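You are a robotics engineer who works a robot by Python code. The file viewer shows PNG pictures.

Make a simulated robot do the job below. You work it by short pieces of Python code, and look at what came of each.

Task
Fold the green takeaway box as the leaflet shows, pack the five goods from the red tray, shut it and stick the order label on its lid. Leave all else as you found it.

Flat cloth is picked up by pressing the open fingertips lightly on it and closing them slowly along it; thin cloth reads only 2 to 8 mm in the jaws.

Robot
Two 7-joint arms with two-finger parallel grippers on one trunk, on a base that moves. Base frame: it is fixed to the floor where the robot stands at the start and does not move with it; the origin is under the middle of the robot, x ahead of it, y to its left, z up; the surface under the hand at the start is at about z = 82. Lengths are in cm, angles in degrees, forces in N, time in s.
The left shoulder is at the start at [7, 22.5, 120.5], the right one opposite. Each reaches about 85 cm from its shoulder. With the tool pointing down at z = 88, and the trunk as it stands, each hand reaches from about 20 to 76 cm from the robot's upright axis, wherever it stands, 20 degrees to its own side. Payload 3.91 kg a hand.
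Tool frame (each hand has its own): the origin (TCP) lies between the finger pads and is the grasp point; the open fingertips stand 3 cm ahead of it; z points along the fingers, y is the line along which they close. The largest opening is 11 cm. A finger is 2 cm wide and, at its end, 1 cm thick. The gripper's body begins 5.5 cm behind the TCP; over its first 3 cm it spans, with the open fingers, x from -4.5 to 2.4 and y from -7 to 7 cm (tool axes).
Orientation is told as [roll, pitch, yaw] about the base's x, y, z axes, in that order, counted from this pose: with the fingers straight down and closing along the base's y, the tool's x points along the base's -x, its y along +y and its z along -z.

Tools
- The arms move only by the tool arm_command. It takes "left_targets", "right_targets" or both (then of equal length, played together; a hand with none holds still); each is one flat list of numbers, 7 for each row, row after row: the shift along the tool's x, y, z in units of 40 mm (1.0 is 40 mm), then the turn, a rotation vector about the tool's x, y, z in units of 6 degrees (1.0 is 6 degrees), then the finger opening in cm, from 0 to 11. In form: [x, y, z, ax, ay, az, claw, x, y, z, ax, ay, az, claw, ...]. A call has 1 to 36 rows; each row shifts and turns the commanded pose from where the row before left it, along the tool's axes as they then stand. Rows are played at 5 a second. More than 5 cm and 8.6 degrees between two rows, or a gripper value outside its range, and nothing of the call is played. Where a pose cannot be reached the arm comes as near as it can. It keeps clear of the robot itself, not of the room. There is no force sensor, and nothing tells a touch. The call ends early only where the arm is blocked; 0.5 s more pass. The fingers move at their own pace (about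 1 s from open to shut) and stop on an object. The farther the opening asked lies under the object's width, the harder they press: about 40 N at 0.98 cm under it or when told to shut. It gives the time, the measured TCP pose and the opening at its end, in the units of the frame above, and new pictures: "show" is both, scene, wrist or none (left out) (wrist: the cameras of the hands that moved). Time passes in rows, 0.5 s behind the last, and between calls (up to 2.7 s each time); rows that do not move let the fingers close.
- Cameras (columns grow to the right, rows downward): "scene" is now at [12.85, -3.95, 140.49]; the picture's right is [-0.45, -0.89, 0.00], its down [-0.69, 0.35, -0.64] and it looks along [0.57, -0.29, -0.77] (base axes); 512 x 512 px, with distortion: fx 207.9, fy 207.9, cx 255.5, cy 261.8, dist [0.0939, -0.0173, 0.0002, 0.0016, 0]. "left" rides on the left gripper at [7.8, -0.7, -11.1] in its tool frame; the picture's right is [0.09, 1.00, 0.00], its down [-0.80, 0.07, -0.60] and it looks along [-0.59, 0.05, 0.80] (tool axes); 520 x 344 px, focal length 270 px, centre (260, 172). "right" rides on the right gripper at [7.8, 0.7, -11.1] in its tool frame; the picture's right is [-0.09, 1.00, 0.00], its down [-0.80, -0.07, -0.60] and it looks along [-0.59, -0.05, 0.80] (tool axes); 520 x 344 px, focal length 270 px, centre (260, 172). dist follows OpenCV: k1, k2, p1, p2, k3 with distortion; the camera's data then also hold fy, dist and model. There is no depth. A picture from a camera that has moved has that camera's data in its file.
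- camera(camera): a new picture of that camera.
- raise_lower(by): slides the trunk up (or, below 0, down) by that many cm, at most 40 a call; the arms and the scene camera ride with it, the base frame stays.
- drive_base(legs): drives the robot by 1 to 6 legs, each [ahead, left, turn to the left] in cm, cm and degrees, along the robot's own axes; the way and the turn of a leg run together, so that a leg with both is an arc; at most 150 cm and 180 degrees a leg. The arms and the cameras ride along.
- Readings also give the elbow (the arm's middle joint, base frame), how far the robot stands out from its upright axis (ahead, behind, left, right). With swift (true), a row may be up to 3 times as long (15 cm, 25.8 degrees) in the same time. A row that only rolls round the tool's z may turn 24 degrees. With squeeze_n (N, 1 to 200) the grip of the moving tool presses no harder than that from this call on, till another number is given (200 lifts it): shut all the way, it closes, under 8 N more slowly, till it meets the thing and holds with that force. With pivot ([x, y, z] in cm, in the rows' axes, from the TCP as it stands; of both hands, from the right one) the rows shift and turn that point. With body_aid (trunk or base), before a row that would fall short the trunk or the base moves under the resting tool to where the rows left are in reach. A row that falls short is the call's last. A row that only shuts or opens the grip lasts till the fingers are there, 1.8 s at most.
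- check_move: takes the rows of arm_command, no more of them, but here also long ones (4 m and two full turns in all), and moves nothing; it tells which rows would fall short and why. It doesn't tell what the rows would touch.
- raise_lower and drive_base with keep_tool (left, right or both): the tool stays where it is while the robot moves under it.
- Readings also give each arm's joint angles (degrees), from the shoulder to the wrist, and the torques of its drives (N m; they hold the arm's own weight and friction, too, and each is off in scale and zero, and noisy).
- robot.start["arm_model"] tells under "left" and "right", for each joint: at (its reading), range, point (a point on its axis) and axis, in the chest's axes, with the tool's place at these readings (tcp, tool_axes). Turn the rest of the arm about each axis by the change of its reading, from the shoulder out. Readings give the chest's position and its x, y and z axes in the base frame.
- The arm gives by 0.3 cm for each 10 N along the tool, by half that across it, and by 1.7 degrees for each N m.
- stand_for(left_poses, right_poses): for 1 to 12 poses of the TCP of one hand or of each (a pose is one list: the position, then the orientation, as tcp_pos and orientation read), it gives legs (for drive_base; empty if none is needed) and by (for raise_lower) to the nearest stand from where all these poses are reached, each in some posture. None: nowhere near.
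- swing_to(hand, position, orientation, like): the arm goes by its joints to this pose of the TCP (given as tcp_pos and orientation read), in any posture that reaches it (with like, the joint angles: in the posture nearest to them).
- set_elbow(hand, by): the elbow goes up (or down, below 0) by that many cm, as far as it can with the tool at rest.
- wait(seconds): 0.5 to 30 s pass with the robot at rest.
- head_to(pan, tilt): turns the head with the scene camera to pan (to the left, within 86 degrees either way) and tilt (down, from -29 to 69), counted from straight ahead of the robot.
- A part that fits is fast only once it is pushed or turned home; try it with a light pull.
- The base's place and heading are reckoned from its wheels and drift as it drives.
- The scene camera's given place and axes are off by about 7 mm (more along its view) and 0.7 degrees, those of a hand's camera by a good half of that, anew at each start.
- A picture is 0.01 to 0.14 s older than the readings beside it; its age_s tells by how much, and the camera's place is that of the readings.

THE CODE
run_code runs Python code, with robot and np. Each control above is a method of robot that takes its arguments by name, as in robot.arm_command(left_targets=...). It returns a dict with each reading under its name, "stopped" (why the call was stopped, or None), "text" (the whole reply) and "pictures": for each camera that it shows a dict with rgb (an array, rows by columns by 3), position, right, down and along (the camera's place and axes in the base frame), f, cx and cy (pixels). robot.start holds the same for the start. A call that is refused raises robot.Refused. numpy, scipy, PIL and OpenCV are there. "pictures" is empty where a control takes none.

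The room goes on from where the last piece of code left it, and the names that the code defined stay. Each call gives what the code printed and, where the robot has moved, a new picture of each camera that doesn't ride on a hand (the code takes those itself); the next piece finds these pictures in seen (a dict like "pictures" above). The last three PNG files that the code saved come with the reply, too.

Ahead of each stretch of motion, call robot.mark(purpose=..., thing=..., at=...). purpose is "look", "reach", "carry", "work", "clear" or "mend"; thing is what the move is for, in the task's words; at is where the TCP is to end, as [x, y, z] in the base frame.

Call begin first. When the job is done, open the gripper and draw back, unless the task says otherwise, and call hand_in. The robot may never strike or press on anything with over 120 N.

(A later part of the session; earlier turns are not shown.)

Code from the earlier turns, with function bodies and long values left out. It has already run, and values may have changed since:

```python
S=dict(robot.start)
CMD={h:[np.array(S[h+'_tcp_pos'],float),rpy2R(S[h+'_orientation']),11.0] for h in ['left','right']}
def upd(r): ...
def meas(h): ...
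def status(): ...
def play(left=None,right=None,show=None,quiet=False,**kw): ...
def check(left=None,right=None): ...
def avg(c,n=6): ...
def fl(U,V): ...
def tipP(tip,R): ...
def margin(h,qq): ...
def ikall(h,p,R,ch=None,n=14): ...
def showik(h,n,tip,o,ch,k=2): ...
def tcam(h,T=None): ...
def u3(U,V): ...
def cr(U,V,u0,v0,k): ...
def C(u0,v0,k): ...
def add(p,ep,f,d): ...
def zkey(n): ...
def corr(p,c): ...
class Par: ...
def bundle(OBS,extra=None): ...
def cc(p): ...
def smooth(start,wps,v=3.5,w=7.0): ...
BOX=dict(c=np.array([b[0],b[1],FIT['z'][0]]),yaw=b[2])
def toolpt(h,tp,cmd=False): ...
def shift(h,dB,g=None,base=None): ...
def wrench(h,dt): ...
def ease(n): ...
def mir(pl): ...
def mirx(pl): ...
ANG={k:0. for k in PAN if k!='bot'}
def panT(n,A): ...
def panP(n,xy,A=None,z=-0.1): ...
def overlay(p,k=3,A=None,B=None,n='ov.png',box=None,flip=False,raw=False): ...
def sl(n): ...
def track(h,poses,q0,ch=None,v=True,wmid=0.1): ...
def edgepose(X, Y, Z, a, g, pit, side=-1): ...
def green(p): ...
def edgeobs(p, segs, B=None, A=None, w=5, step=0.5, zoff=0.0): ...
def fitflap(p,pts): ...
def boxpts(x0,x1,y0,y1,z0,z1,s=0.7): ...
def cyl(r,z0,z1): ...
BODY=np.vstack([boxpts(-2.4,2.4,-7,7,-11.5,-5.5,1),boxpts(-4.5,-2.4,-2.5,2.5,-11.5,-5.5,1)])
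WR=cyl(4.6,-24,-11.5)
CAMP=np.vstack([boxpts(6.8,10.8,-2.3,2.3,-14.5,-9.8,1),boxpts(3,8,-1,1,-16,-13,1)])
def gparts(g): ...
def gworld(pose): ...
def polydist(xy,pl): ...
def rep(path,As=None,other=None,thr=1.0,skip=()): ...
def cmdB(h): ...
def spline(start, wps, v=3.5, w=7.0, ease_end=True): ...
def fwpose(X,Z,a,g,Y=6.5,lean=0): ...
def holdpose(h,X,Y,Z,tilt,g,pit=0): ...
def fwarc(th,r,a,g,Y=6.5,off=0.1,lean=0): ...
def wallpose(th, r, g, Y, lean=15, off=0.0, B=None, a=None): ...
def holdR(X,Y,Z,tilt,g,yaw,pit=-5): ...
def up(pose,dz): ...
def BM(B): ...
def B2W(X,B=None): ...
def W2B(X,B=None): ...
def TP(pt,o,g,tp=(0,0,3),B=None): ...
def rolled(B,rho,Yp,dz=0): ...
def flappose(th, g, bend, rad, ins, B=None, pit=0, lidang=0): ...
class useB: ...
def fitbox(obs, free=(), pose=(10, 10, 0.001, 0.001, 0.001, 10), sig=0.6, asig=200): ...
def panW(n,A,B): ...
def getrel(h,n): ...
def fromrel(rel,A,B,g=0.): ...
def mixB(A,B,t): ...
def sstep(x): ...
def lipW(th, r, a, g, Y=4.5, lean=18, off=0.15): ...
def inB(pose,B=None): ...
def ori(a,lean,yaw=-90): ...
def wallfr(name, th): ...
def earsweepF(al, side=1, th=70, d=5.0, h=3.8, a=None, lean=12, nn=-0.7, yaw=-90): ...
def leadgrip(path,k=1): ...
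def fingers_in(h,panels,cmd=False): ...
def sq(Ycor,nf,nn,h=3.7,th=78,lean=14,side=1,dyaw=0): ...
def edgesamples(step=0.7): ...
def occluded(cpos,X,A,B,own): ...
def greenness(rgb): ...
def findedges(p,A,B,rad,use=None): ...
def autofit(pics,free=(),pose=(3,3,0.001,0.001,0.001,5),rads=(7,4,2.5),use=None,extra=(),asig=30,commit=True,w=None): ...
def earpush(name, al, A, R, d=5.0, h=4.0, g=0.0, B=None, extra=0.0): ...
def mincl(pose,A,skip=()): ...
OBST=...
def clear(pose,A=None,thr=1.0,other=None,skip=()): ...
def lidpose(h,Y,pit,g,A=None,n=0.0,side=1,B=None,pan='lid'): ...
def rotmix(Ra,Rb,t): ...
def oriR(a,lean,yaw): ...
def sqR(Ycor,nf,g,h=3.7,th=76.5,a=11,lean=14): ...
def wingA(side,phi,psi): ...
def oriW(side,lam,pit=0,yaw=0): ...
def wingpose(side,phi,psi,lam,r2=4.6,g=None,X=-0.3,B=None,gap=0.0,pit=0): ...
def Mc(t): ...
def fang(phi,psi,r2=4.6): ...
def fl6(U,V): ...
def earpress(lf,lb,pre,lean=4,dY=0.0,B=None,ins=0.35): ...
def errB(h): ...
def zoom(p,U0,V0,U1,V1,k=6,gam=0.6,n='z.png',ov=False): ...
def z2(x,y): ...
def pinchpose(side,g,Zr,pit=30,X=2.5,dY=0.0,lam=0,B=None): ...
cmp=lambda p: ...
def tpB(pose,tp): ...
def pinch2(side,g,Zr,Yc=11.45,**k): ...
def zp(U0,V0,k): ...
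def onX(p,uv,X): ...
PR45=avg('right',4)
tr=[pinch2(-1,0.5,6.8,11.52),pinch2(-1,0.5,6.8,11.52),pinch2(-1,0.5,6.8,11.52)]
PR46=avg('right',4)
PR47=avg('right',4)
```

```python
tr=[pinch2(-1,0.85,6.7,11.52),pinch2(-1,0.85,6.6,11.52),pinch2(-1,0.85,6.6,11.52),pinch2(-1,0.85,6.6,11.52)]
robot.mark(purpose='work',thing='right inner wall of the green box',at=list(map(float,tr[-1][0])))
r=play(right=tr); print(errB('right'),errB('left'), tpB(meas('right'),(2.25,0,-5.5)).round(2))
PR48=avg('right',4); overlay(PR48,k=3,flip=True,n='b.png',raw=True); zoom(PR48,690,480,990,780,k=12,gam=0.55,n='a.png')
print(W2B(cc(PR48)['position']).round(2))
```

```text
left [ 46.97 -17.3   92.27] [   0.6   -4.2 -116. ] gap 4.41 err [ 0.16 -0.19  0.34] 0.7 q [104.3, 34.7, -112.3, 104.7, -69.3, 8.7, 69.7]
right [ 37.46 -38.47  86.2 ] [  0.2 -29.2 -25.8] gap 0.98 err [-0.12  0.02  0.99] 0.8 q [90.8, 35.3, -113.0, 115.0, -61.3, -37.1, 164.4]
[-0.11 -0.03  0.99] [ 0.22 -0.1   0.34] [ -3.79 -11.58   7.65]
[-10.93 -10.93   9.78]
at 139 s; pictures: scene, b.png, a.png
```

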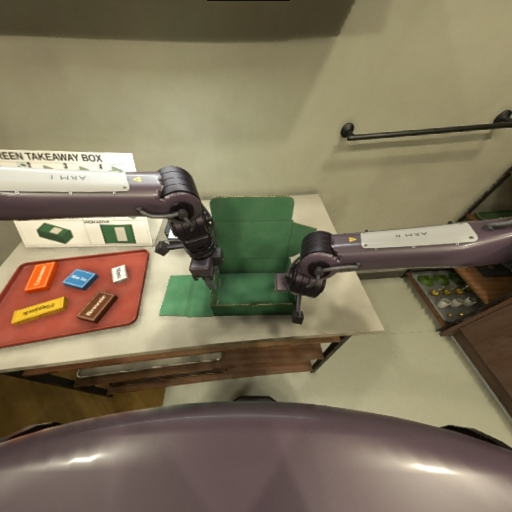

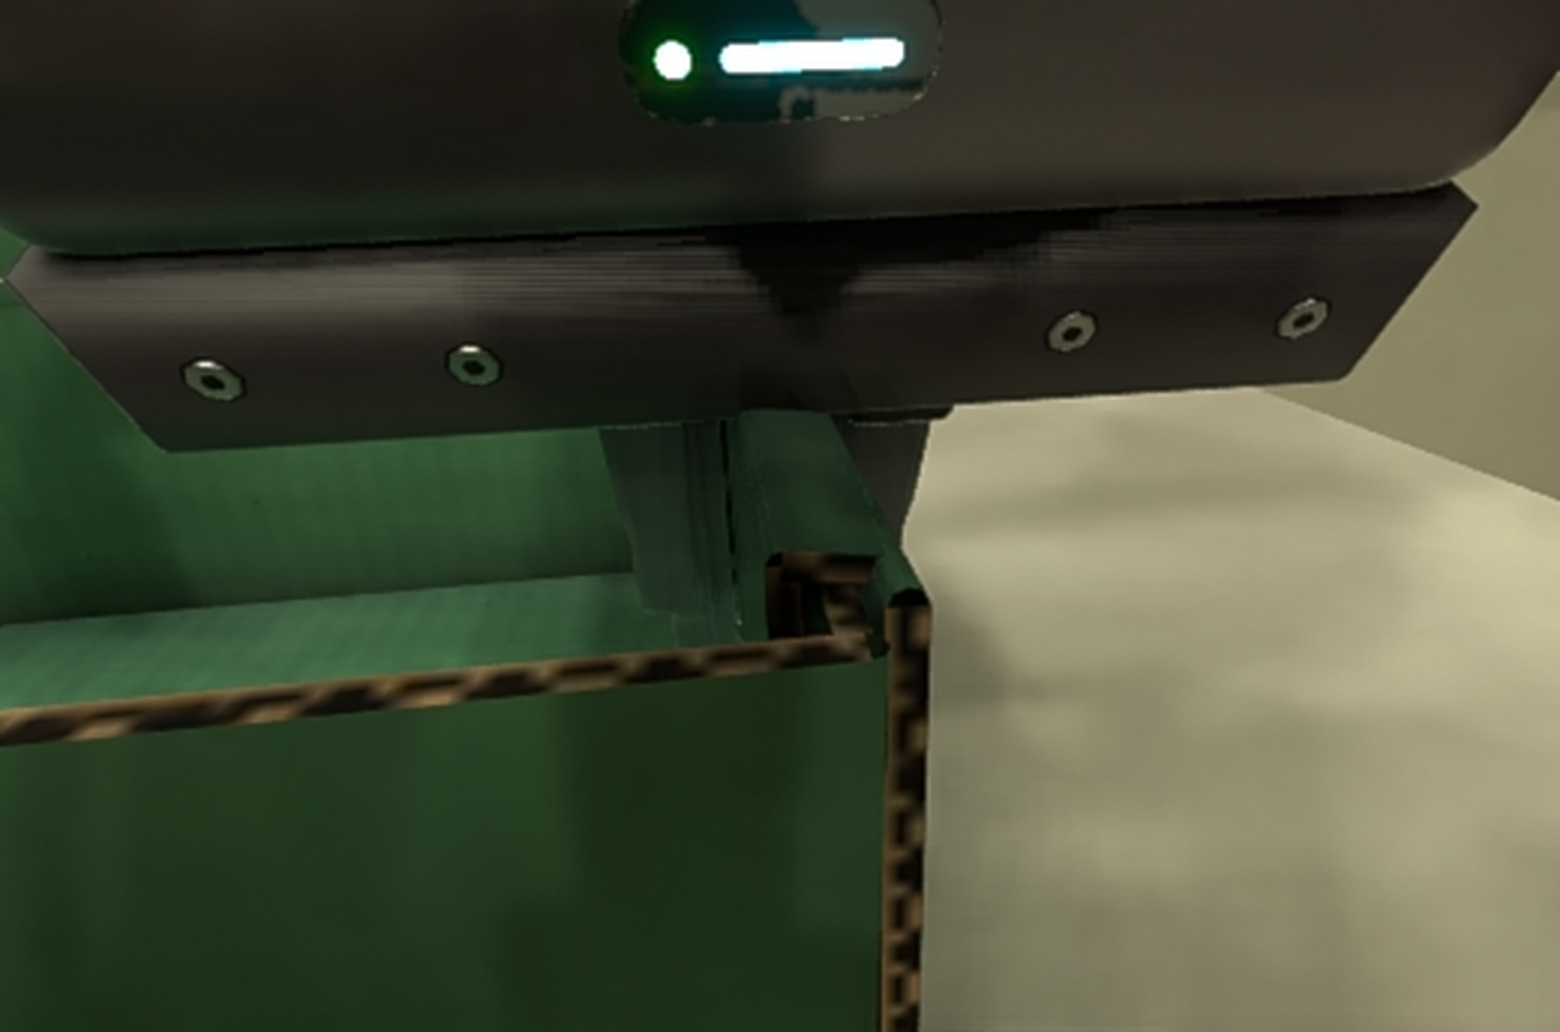

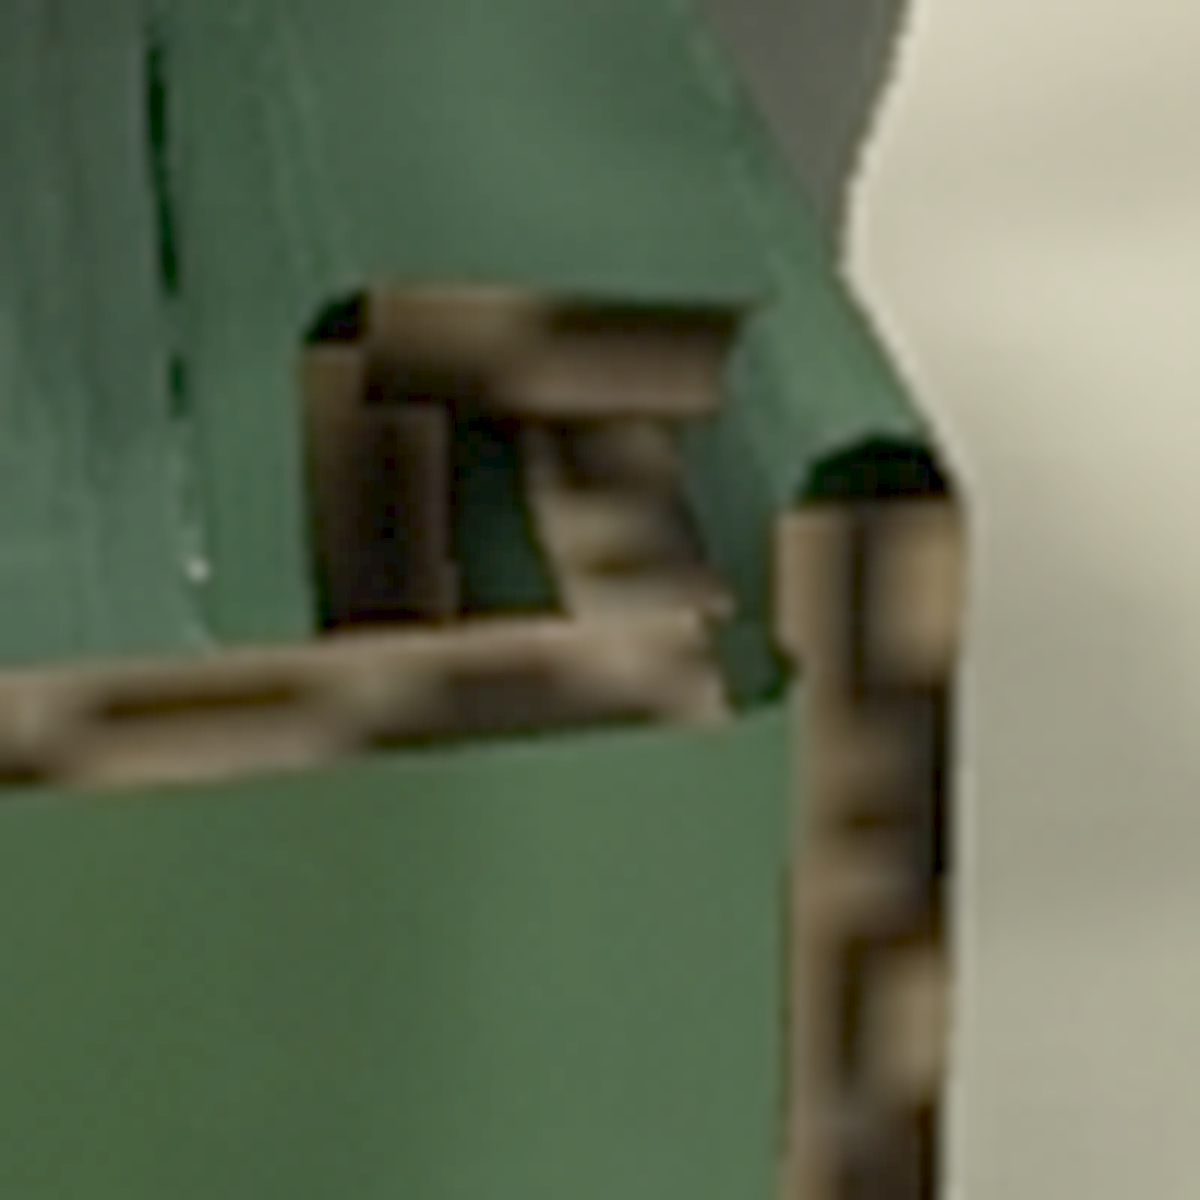

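```python
tr=[pinch2(-1,1.3,7.6,11.45),pinch2(-1,2.0,8.3,11.4)]
robot.mark(purpose='work',thing='right inner wall of the green box (check that the tabs hold)',at=list(map(float,tr[-1][0])))
r=play(right=tr); print(errB('right'),errB('left'), tpB(meas('right'),(2.25,0,-5.5)).round(2))
PR49=avg('right',4); overlay(PR49,k=3,flip=True,n='b.png',raw=True)
print(W2B(cc(PR49)['position']).round(2))
```

```text
left [ 46.98 -17.3   92.27] [   0.5   -4.1 -115.9] gap 4.41 err [ 0.17 -0.19  0.34] 0.6 q [104.5, 34.9, -112.2, 105.3, -69.5, 8.6, 70.0]
right [ 37.65 -38.34  86.75] [ -0.1 -30.2 -26. ] gap 1.97 err [ 0.02  0.04 -0.16] 0.3 q [91.2, 35.2, -112.3, 116.0, -63.1, -38.1, 166.2]
[ 0.    0.05 -0.16] [ 0.23 -0.1   0.34] [ -3.74 -11.33   8.12]
[-10.99 -10.86  10.3 ]
at 140 s; pictures: scene, b.png
```

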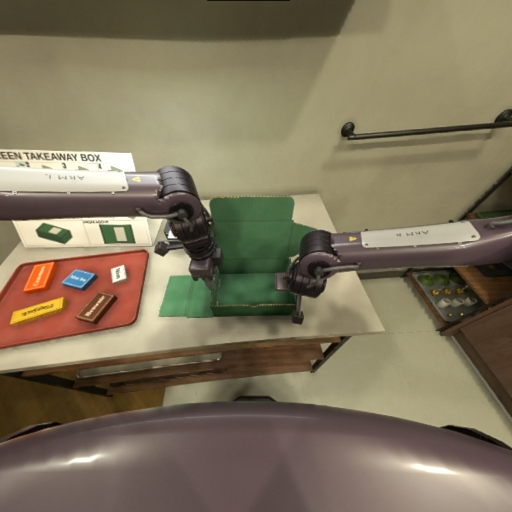

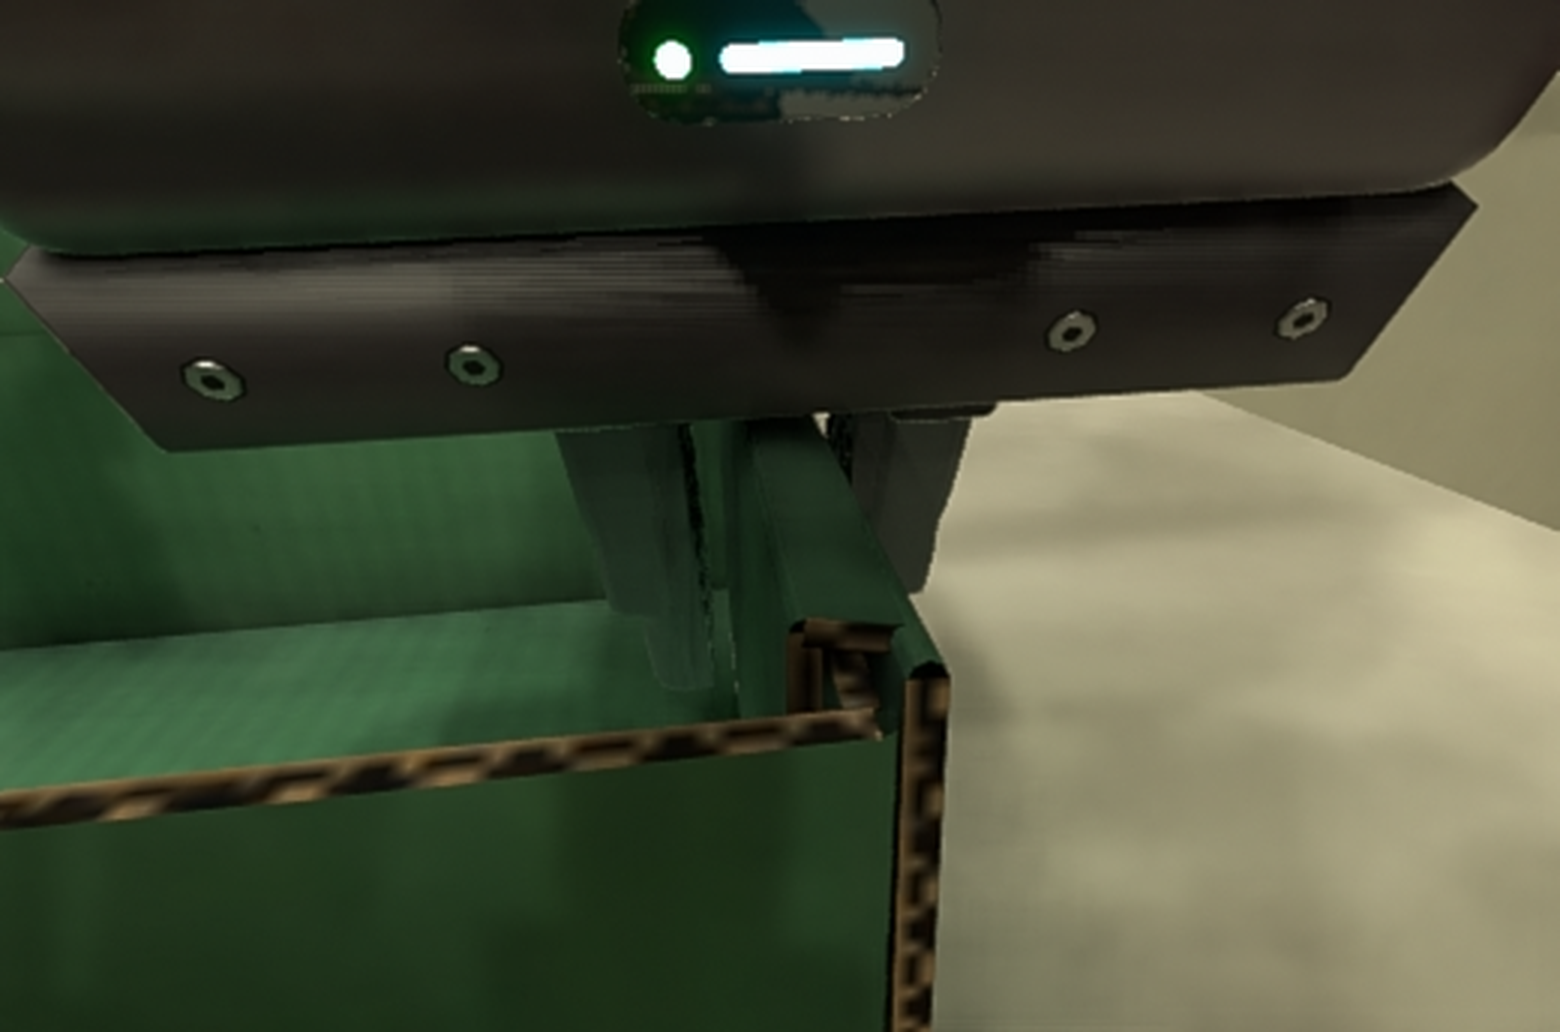

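```python
ANG.update(oR=90,sR=88,iR=92)
PS50=avg('scene',4); PL50=avg('left',4)
overlay(PS50,k=7,box=(150,160,370,350),n='a.png')
overlay(PR49,k=3,flip=True,n='b.png')
overlay(PL50,k=3,flip=True,n='c.png')
```

```text
at 140 s; pictures: a.png, b.png, c.png
```

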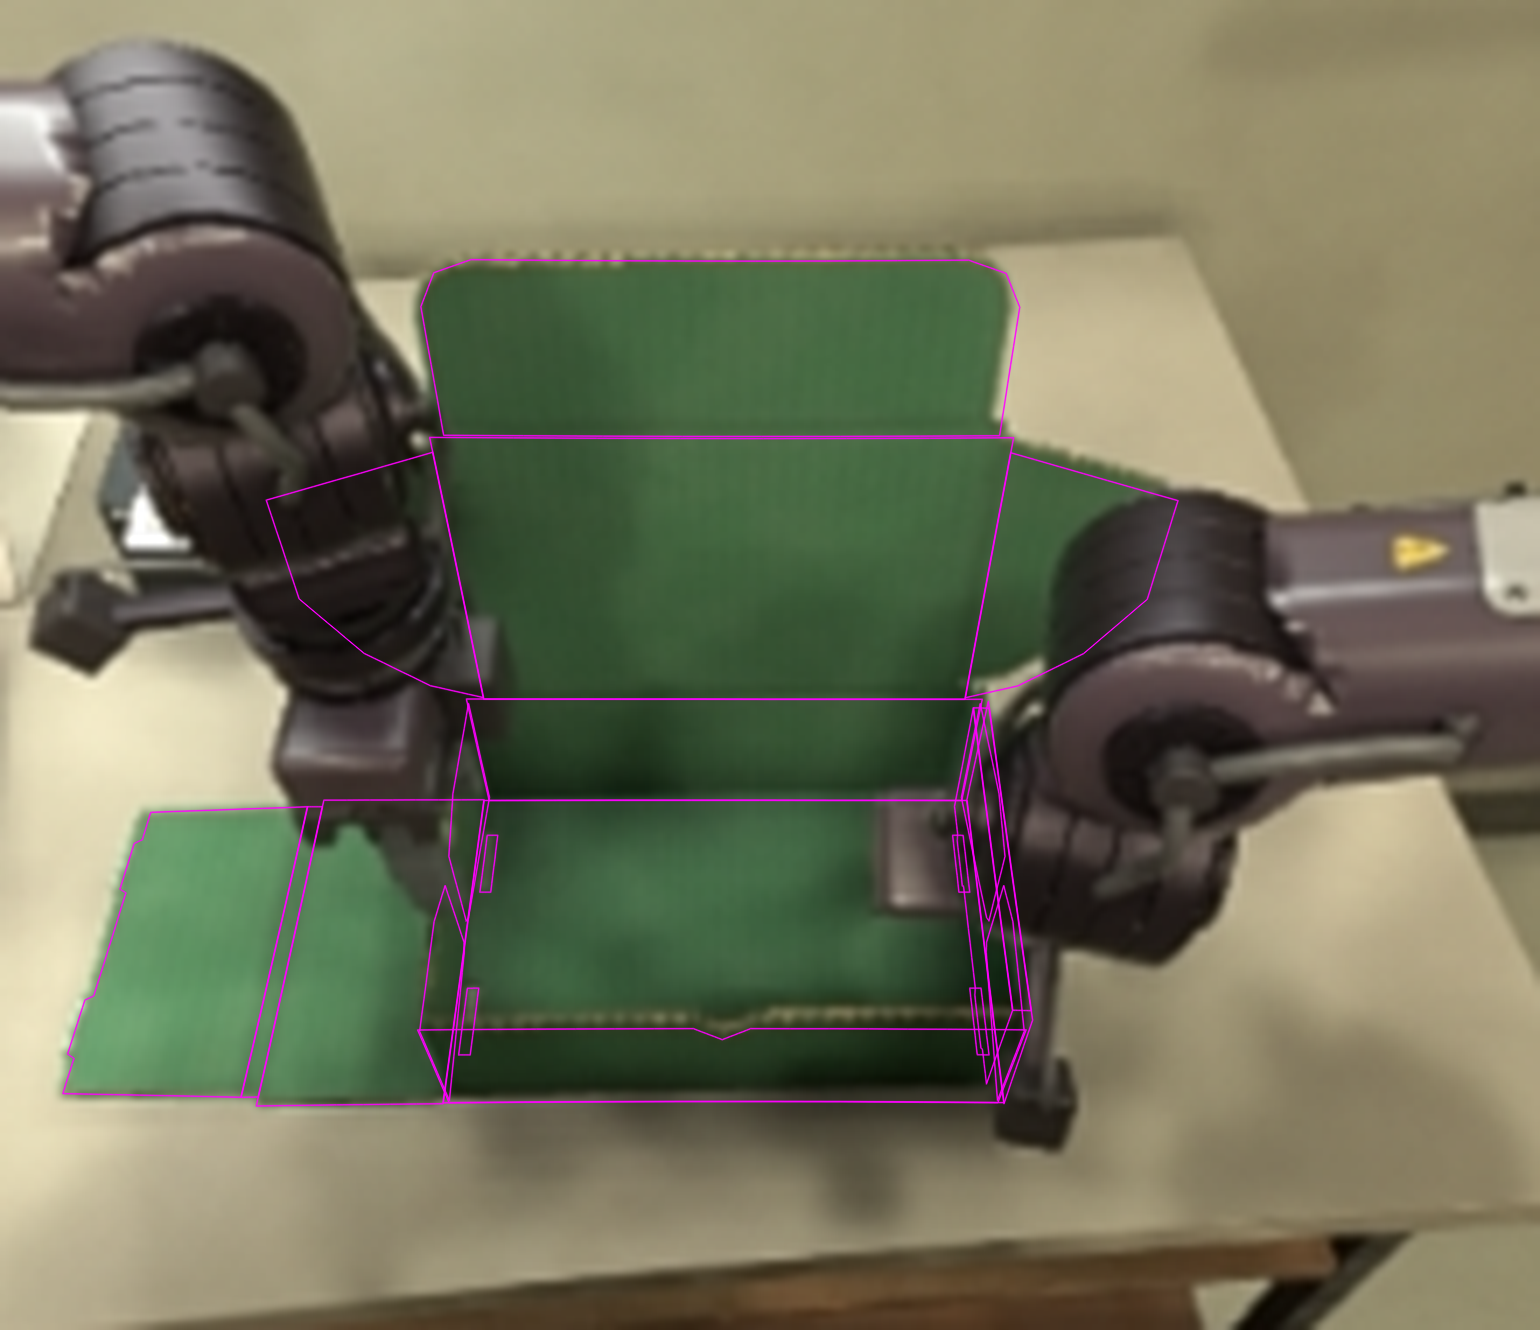

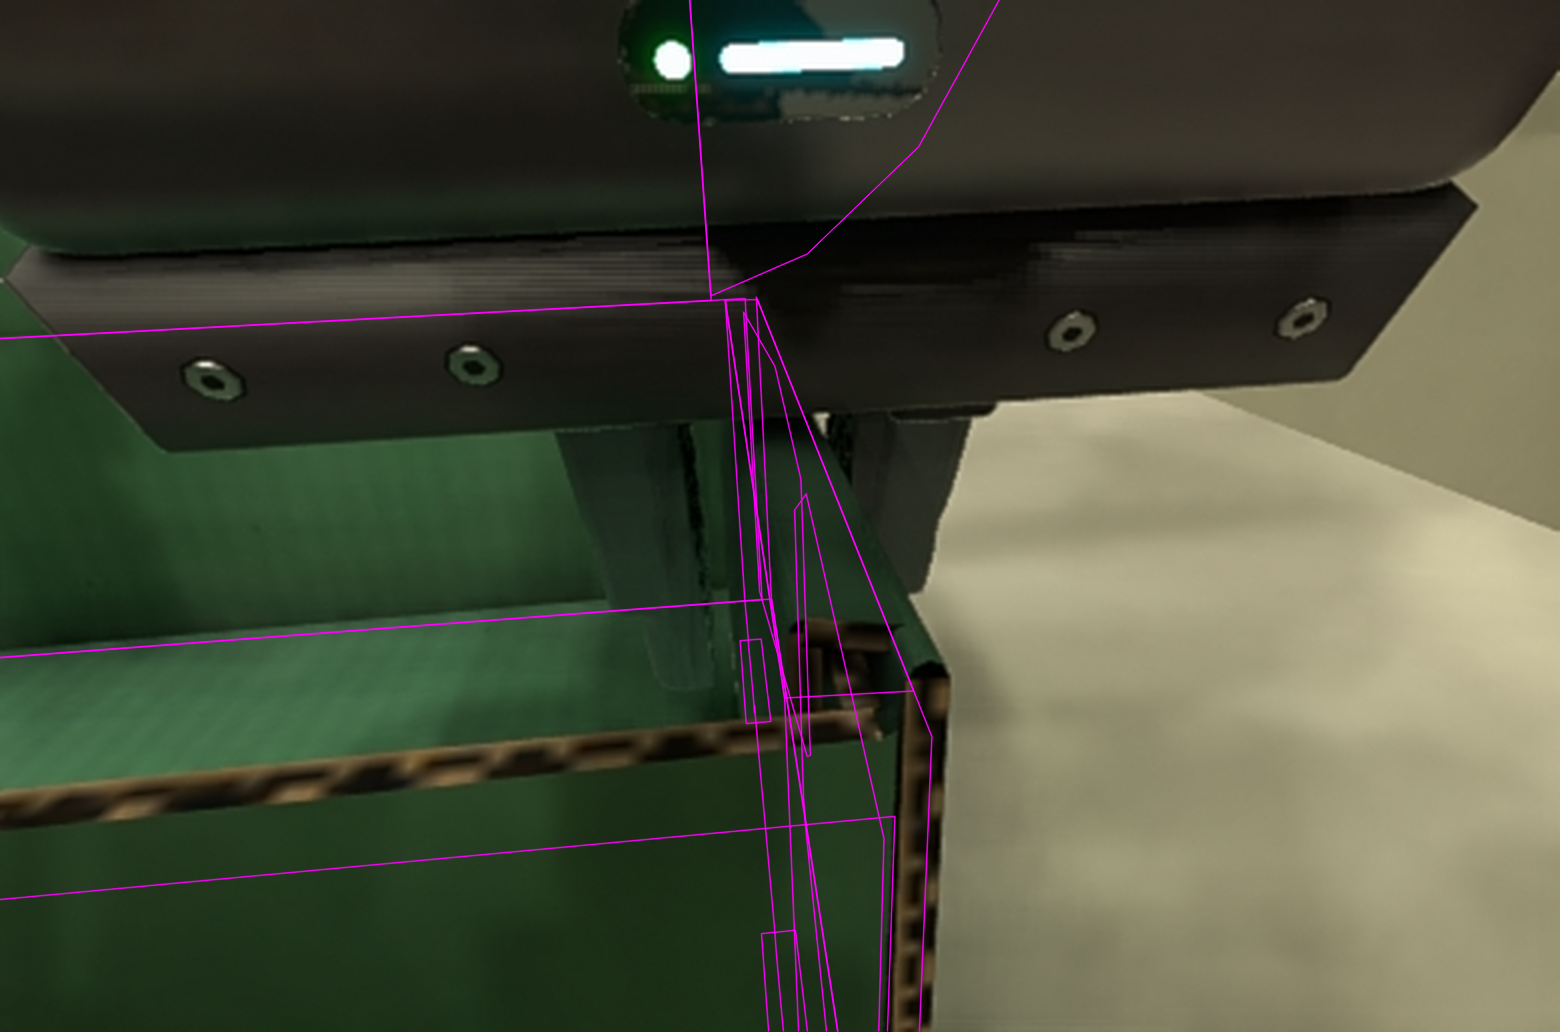

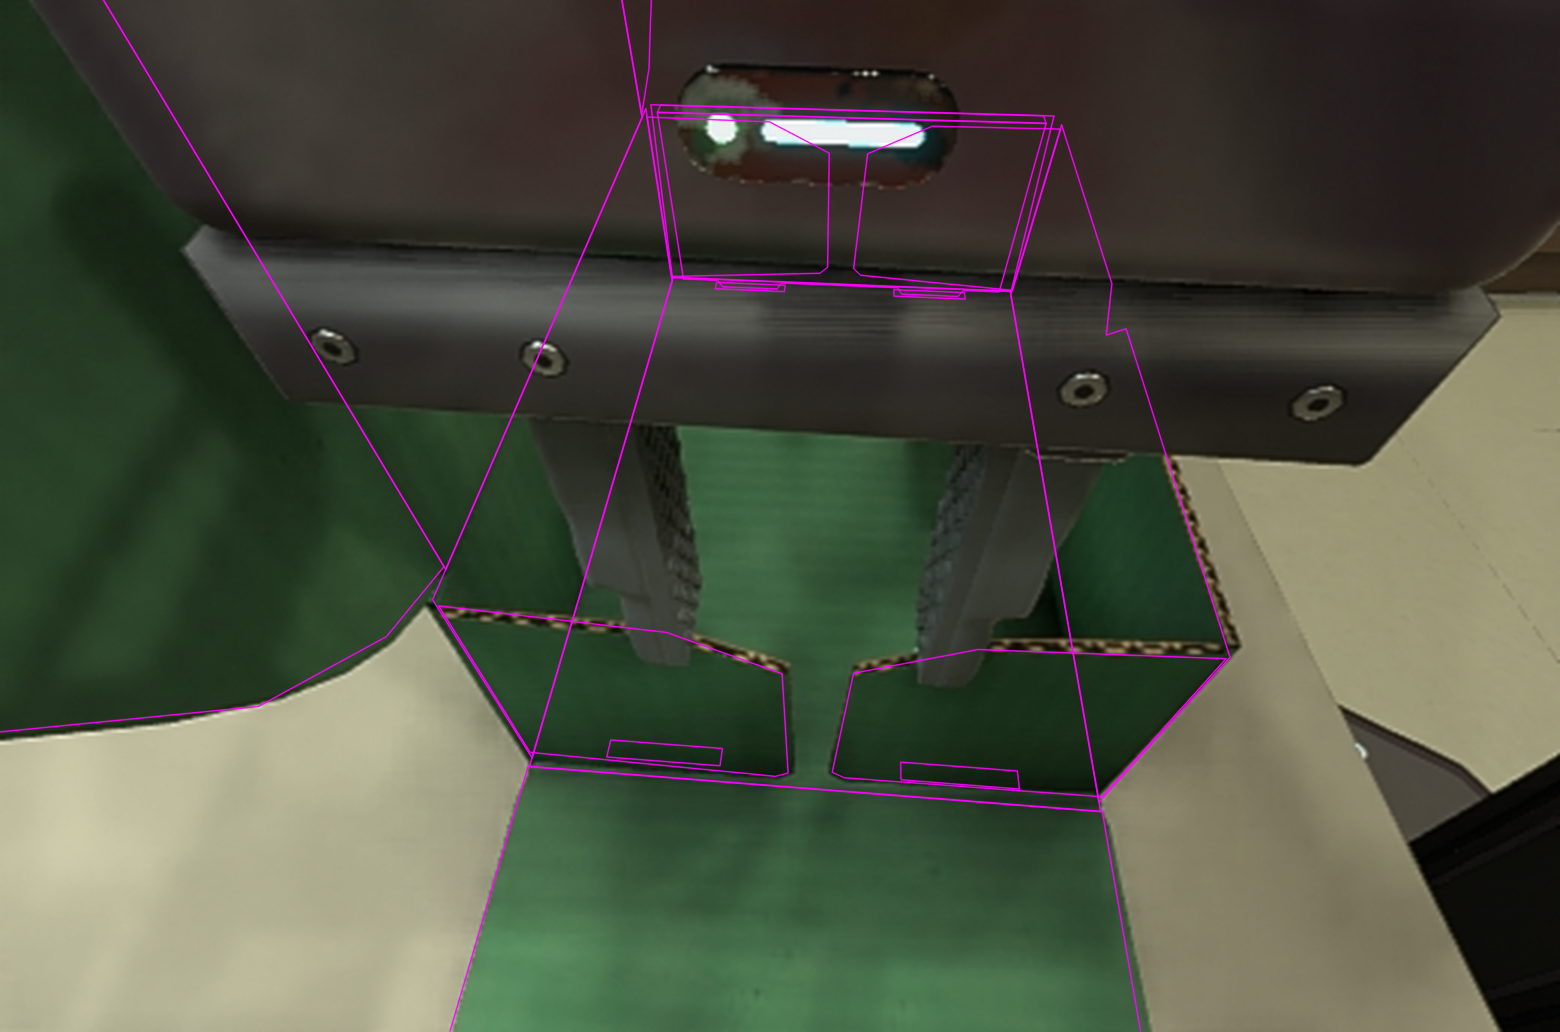

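```python
ex=[(PR49,'oR',(-7.74,-19.54),fl(928,680)),(PL50,'bot',(7.7,11.8),fl(532,762)),(PL50,'bot',(-7.7,11.8),fl(1103,797))]
autofit([PS50,PL50],free=('fw','bw','lid','eFL','eBL'),extra=ex,rads=(4,3,2.5))
BOX.update(roll=0,pitch=0); BOX['c'][2]=82.25
print(BOX,ANG)
overlay(PS50,k=7,box=(150,160,370,350),n='a.png')
overlay(PR49,k=3,flip=True,n='b.png')
overlay(PL50,k=3,flip=True,n='c.png')
print(OBST)
```

```text
shift [0.26 0.03 0.   0.   0.   1.04] sd [0.01 0.01 0.   0.   0.   0.07] {'fw': (86.3, 0.5), 'bw': (88.8, 0.4), 'lid': (-0.4, 0.6), 'eFL': (86.7, 2.9), 'eBL': (88.8, 1.0)} med res 0.43 {'s:dR': 12, 's:bot': 8, 's:fw': 10, 's:bw': 1, 's:oL': 11, 's:sR': 3, 's:sL': 1, 's:lid': 3, 's:iL': 38, 's:tuck': 40, 'l:dL': 10, 'l:bot': 2, 'l:eBL': 11, 'l:fw': 12, 'l:bw': 10, 'l:oL': 15, 'l:eFL': 11, 'l:sR': 7}
{'yaw': np.float64(-24.856913151656947), 'roll': 0, 'c': array([ 41.98, -27.79,  82.25]), 'pitch': 0} {'fw': np.float64(86.34864481384577), 'bw': np.float64(88.7520295606819), 'lid': np.float64(-0.36851287184314613), 'tuck': 0, 'dL': 0.0, 'dR': 0, 'eBL': np.float64(88.77841852067864), 'eBR': 86, 'eFL': np.float64(86.66654862154307), 'eFR': 88, 'oL': 0, 'sL': 0.0, 'iL': 0.0, 'oR': 90, 'sR': 88, 'iR': 92}
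{'disp': ([12.8, 20.4, -0.2], [23.8, 32.5, 6.9]), 'label': ([9.3, 22.0, 6.3], [21.5, 30.8, 7.2]), 'tray': ([-20, 34.3, -0.2], [8, 70, 2.2])}
at 140 s; pictures: a.png, b.png, c.png
```

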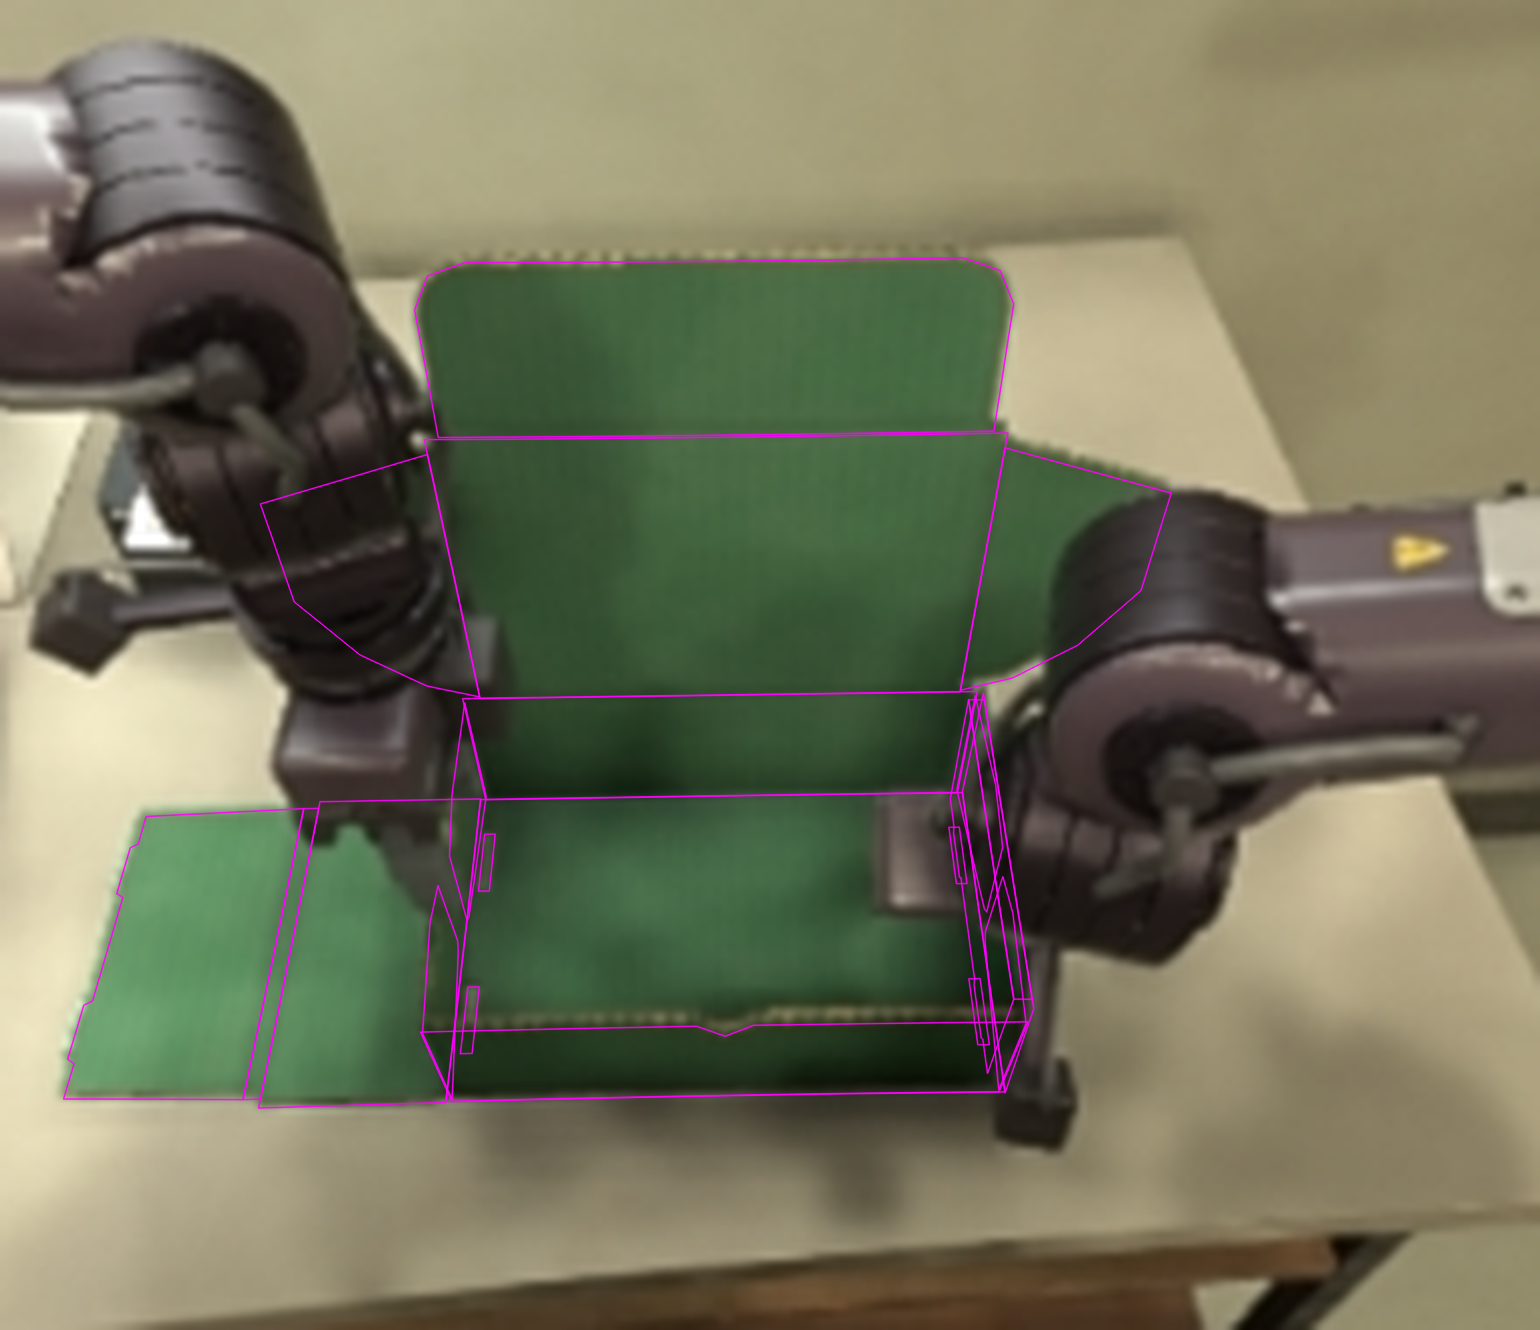

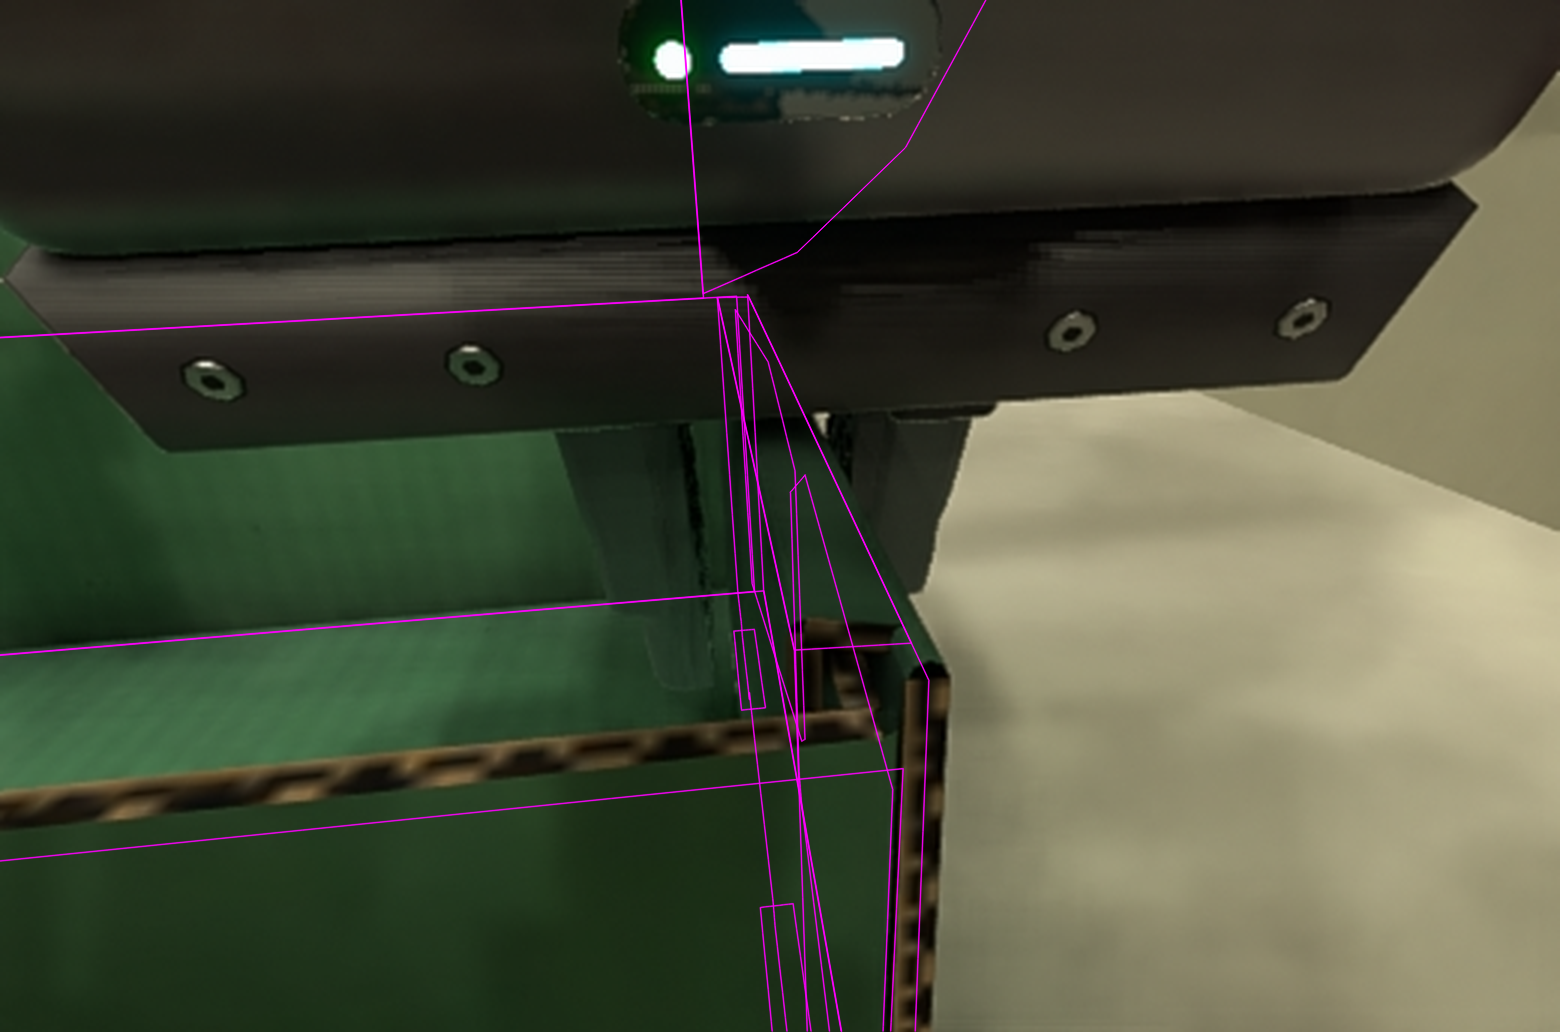

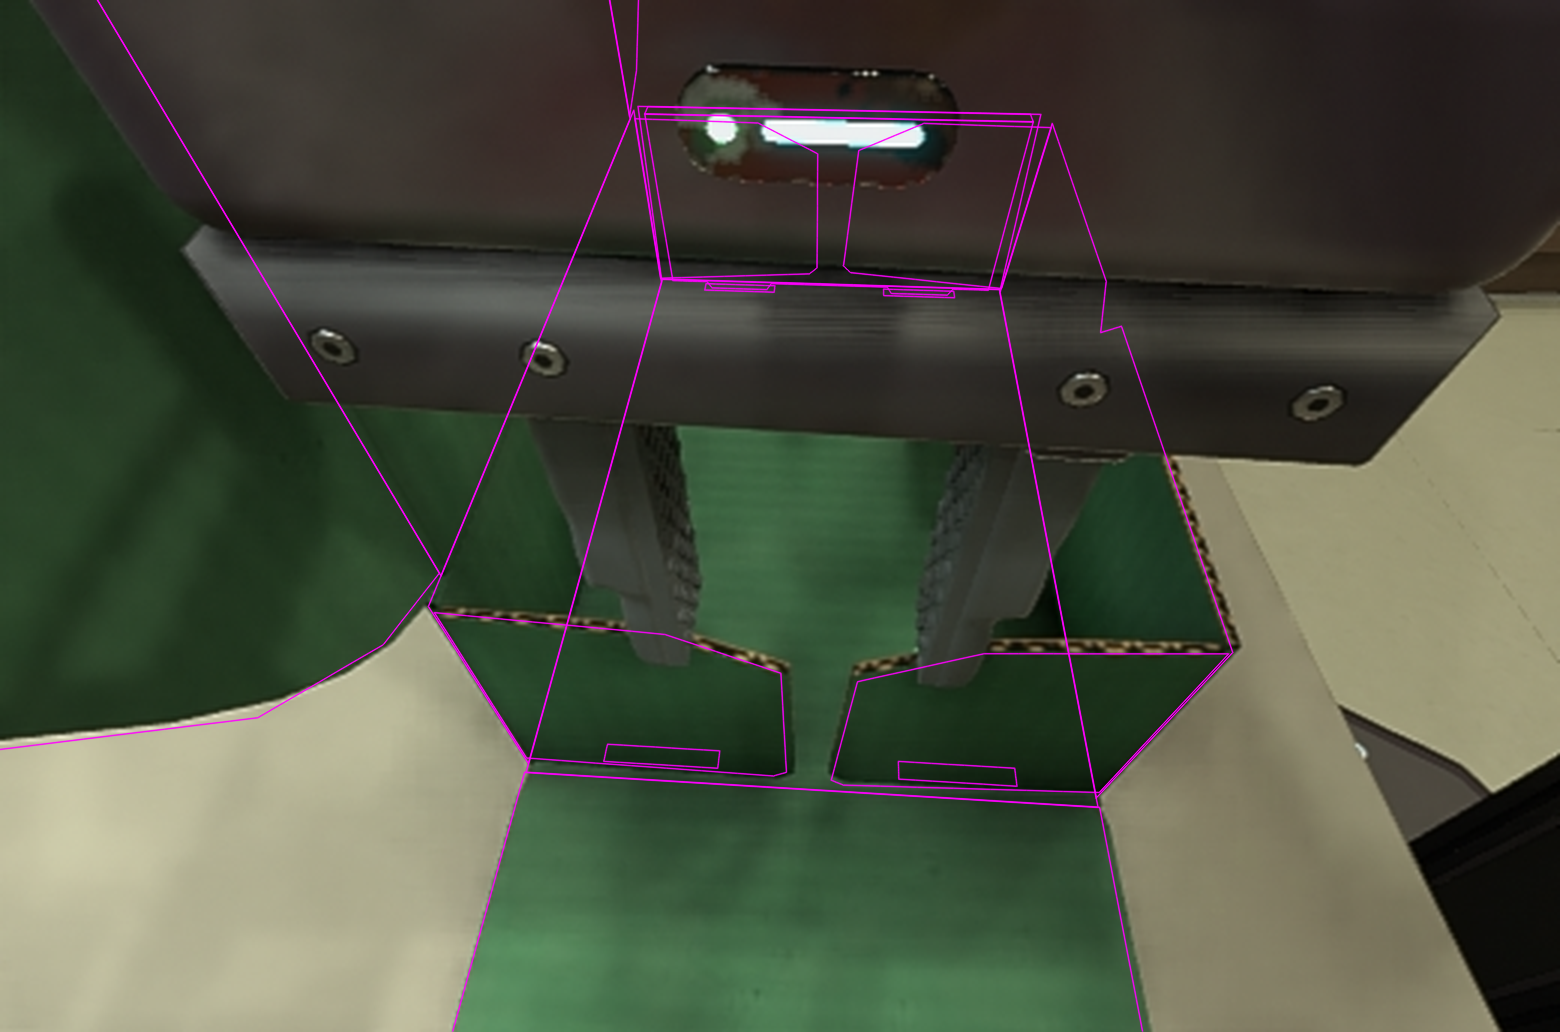

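```python
B_fl=dict(yaw=BOX['yaw'],roll=0.,pitch=0.,c=BOX['c'].copy())
print('right now',tpB(meas('right'),(0,0,3.05)).round(2),tpB(meas('right'),(2.25,0,-5.5)).round(2),tpB(meas('right'),(0,0,0)).round(2))
def holdR(rho,g=0.5,Zr=8.3): return pinch2(-1,g,Zr,11.46,X=2.1,B=rolled(B_fl,rho,-11.8))
a=CMD['left']; Ra=BM(BOX).T@a[1]; Re=oriW(1,50)
print('left tip',tpB(a,(0,0,3.05)))
wps=[TP([0,13.5,9.6],rotmix(Ra,Re,0.03),4.0,(0,0,3.05)),TP([-1.5,21,11],rotmix(Ra,Re,0.35),1.5,(0,0,3.05)),TP([-1.2,27.8,9.0],rotmix(Ra,Re,0.7),0,(0,0,3.05)),TP([-0.5,30.0,4.6],rotmix(Ra,Re,0.92),0,(0,0,3.05)),TP([-0.3,29.6,1.9],Re,0,(0,0,3.05))]
LP=[a]+spline(a,wps,v=3.8,w=7.8); n=len(LP)
rhos=[0,0,0,0]+list(7.5*ease(7)); rhos+= [7.5]*(n-len(rhos))
RP=[holdR(r_) for r_ in rhos]
A_=dict(ANG,fw=84,bw=84,lid=0)
for i,(l,r_,rho) in enumerate(zip(LP,RP,rhos)):
    with useB(rolled(B_fl,rho,-11.8)): print(i,round(rho,1),tpB(l,(0,0,3.05)).round(1),clear(l,A_,1.5,r_))
track('left',LP,S['left_joint angles']); track('right',RP[::3],S['right_joint angles'])
check(left=LP,right=RP)
```

```text
right now [  2.04 -11.43   1.86] [ -4.2  -11.29   8.12] [  0.51 -11.4    4.5 ]
left tip [-0.11 11.51  6.64]
0 0 [-0.1 11.5  6.6] ['f+/eBL 0.0', 'f-/eFL 0.1']
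1 0 [-0.  12.8  9. ] []
2 0 [-0.1 14.6  9.9] []
3 0 [-0.5 16.3 10.4] []
4 0.7 [-0.9 18.  10.3] []
5 1.8 [-1.3 19.8  9.9] []
6 3.1 [-1.5 21.5  9.2] []
7 4.4 [-1.5 23.2  8.3] []
8 5.7 [-1.5 24.9  7.1] []
9 6.8 [-1.4 26.4  5.8] []
10 7.5 [-1.3 27.6  4.6] []
11 7.5 [-1.2 28.6  3.8] []
12 7.5 [-1.  29.4  2.8] []
13 7.5 [-0.8 30.1  1.3] []
14 7.5 [-0.6 30.3 -0.4] []
15 7.5 [-0.4 29.9 -2.4] ['f+/tray 1.7', 'body/tray 1.1']
16 7.5 [-0.3 29.5 -3.5] ['f+/table 1.4', 'f+/tray 0.7', 'f-/tray 2.3', 'body/tray 0.0']
0 [ 104   34 -113  104  -69    9   70] 0.0 0.0 m 15
1 [ 107   37 -113  105  -71   12   70] 0.0 0.0 m 13
2 [ 108   41 -113  105  -71   16   70] 0.0 0.0 m 13
3 [ 108   45 -113  105  -71   19   72] 0.0 0.0 m 13
4 [ 108   49 -113  105  -72   22   74] 0.0 0.0 m 12
5 [ 108   53 -112  104  -72   24   76] 0.0 0.0 m 12
6 [ 107   57 -112  103  -73   27   77] 0.0 0.0 m 11
7 [ 106   60 -111  101  -73   30   78] 0.0 0.0 m 11
8 [ 104   62 -111   98  -73   32   80] 0.0 0.0 m 11
9 [ 102   65 -110   96  -73   34   81] 0.0 0.0 m 11
10 [ 100   67 -109   93  -72   37   83] 0.0 0.0 m 12
11 [  97   69 -108   91  -71   39   86] 0.0 0.0 m 13
12 [  93   70 -106   89  -69   41   89] 0.0 0.0 m 15
13 [  88   71 -104   86  -66   43   93] 0.0 0.0 m 18
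14 [  83   72 -102   84  -62   45   97] 0.0 0.0 m 22
15 [ 76  72 -98  83 -57  46 103] 0.0 0.0 m 27
16 [ 71  72 -95  82 -54  46 106] 0.0 0.0 m 30
0 [ 69  40 -87 114 -73 -47 154] 0.0 0.0 m 11
1 [ 68  40 -86 114 -73 -47 153] 0.0 0.0 m 11
2 [ 66  44 -83 115 -69 -46 149] 0.0 0.0 m 15
3 [ 62  48 -80 117 -63 -44 144] 0.0 0.0 m 21
4 [ 60  48 -78 117 -63 -45 142] 0.0 0.0 m 21
5 [ 58  48 -76 117 -64 -45 141] 0.0 0.0 m 20
every row is in reach
at 140 s; pictures: scene
```

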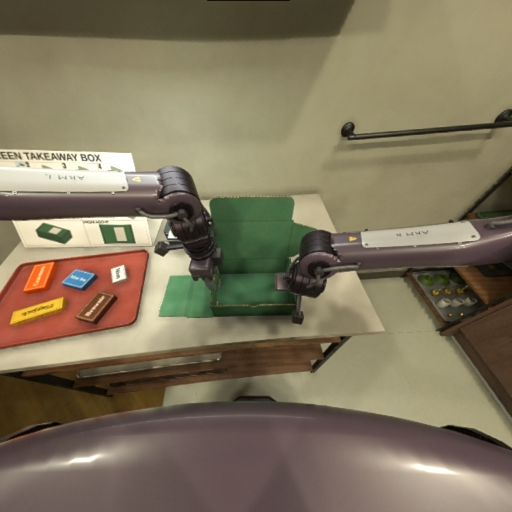

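```python
print(BODY.min(0),BODY.max(0),WR.min(0),WR.max(0),CAMP.min(0),CAMP.max(0))
PS51=avg('scene',10)
overlay(PS51,k=9,box=(0,215,175,365),n='a.png',raw=True)
```

```text
[ -4.5  -7.  -11.5] [ 2.4  7.  -5.5] [ -4.6  -4.6 -24. ] [  4.6   4.6 -12. ] [  3.   -2.3 -16. ] [10.8  2.3 -9.8]
at 140 s; pictures: a.png
```

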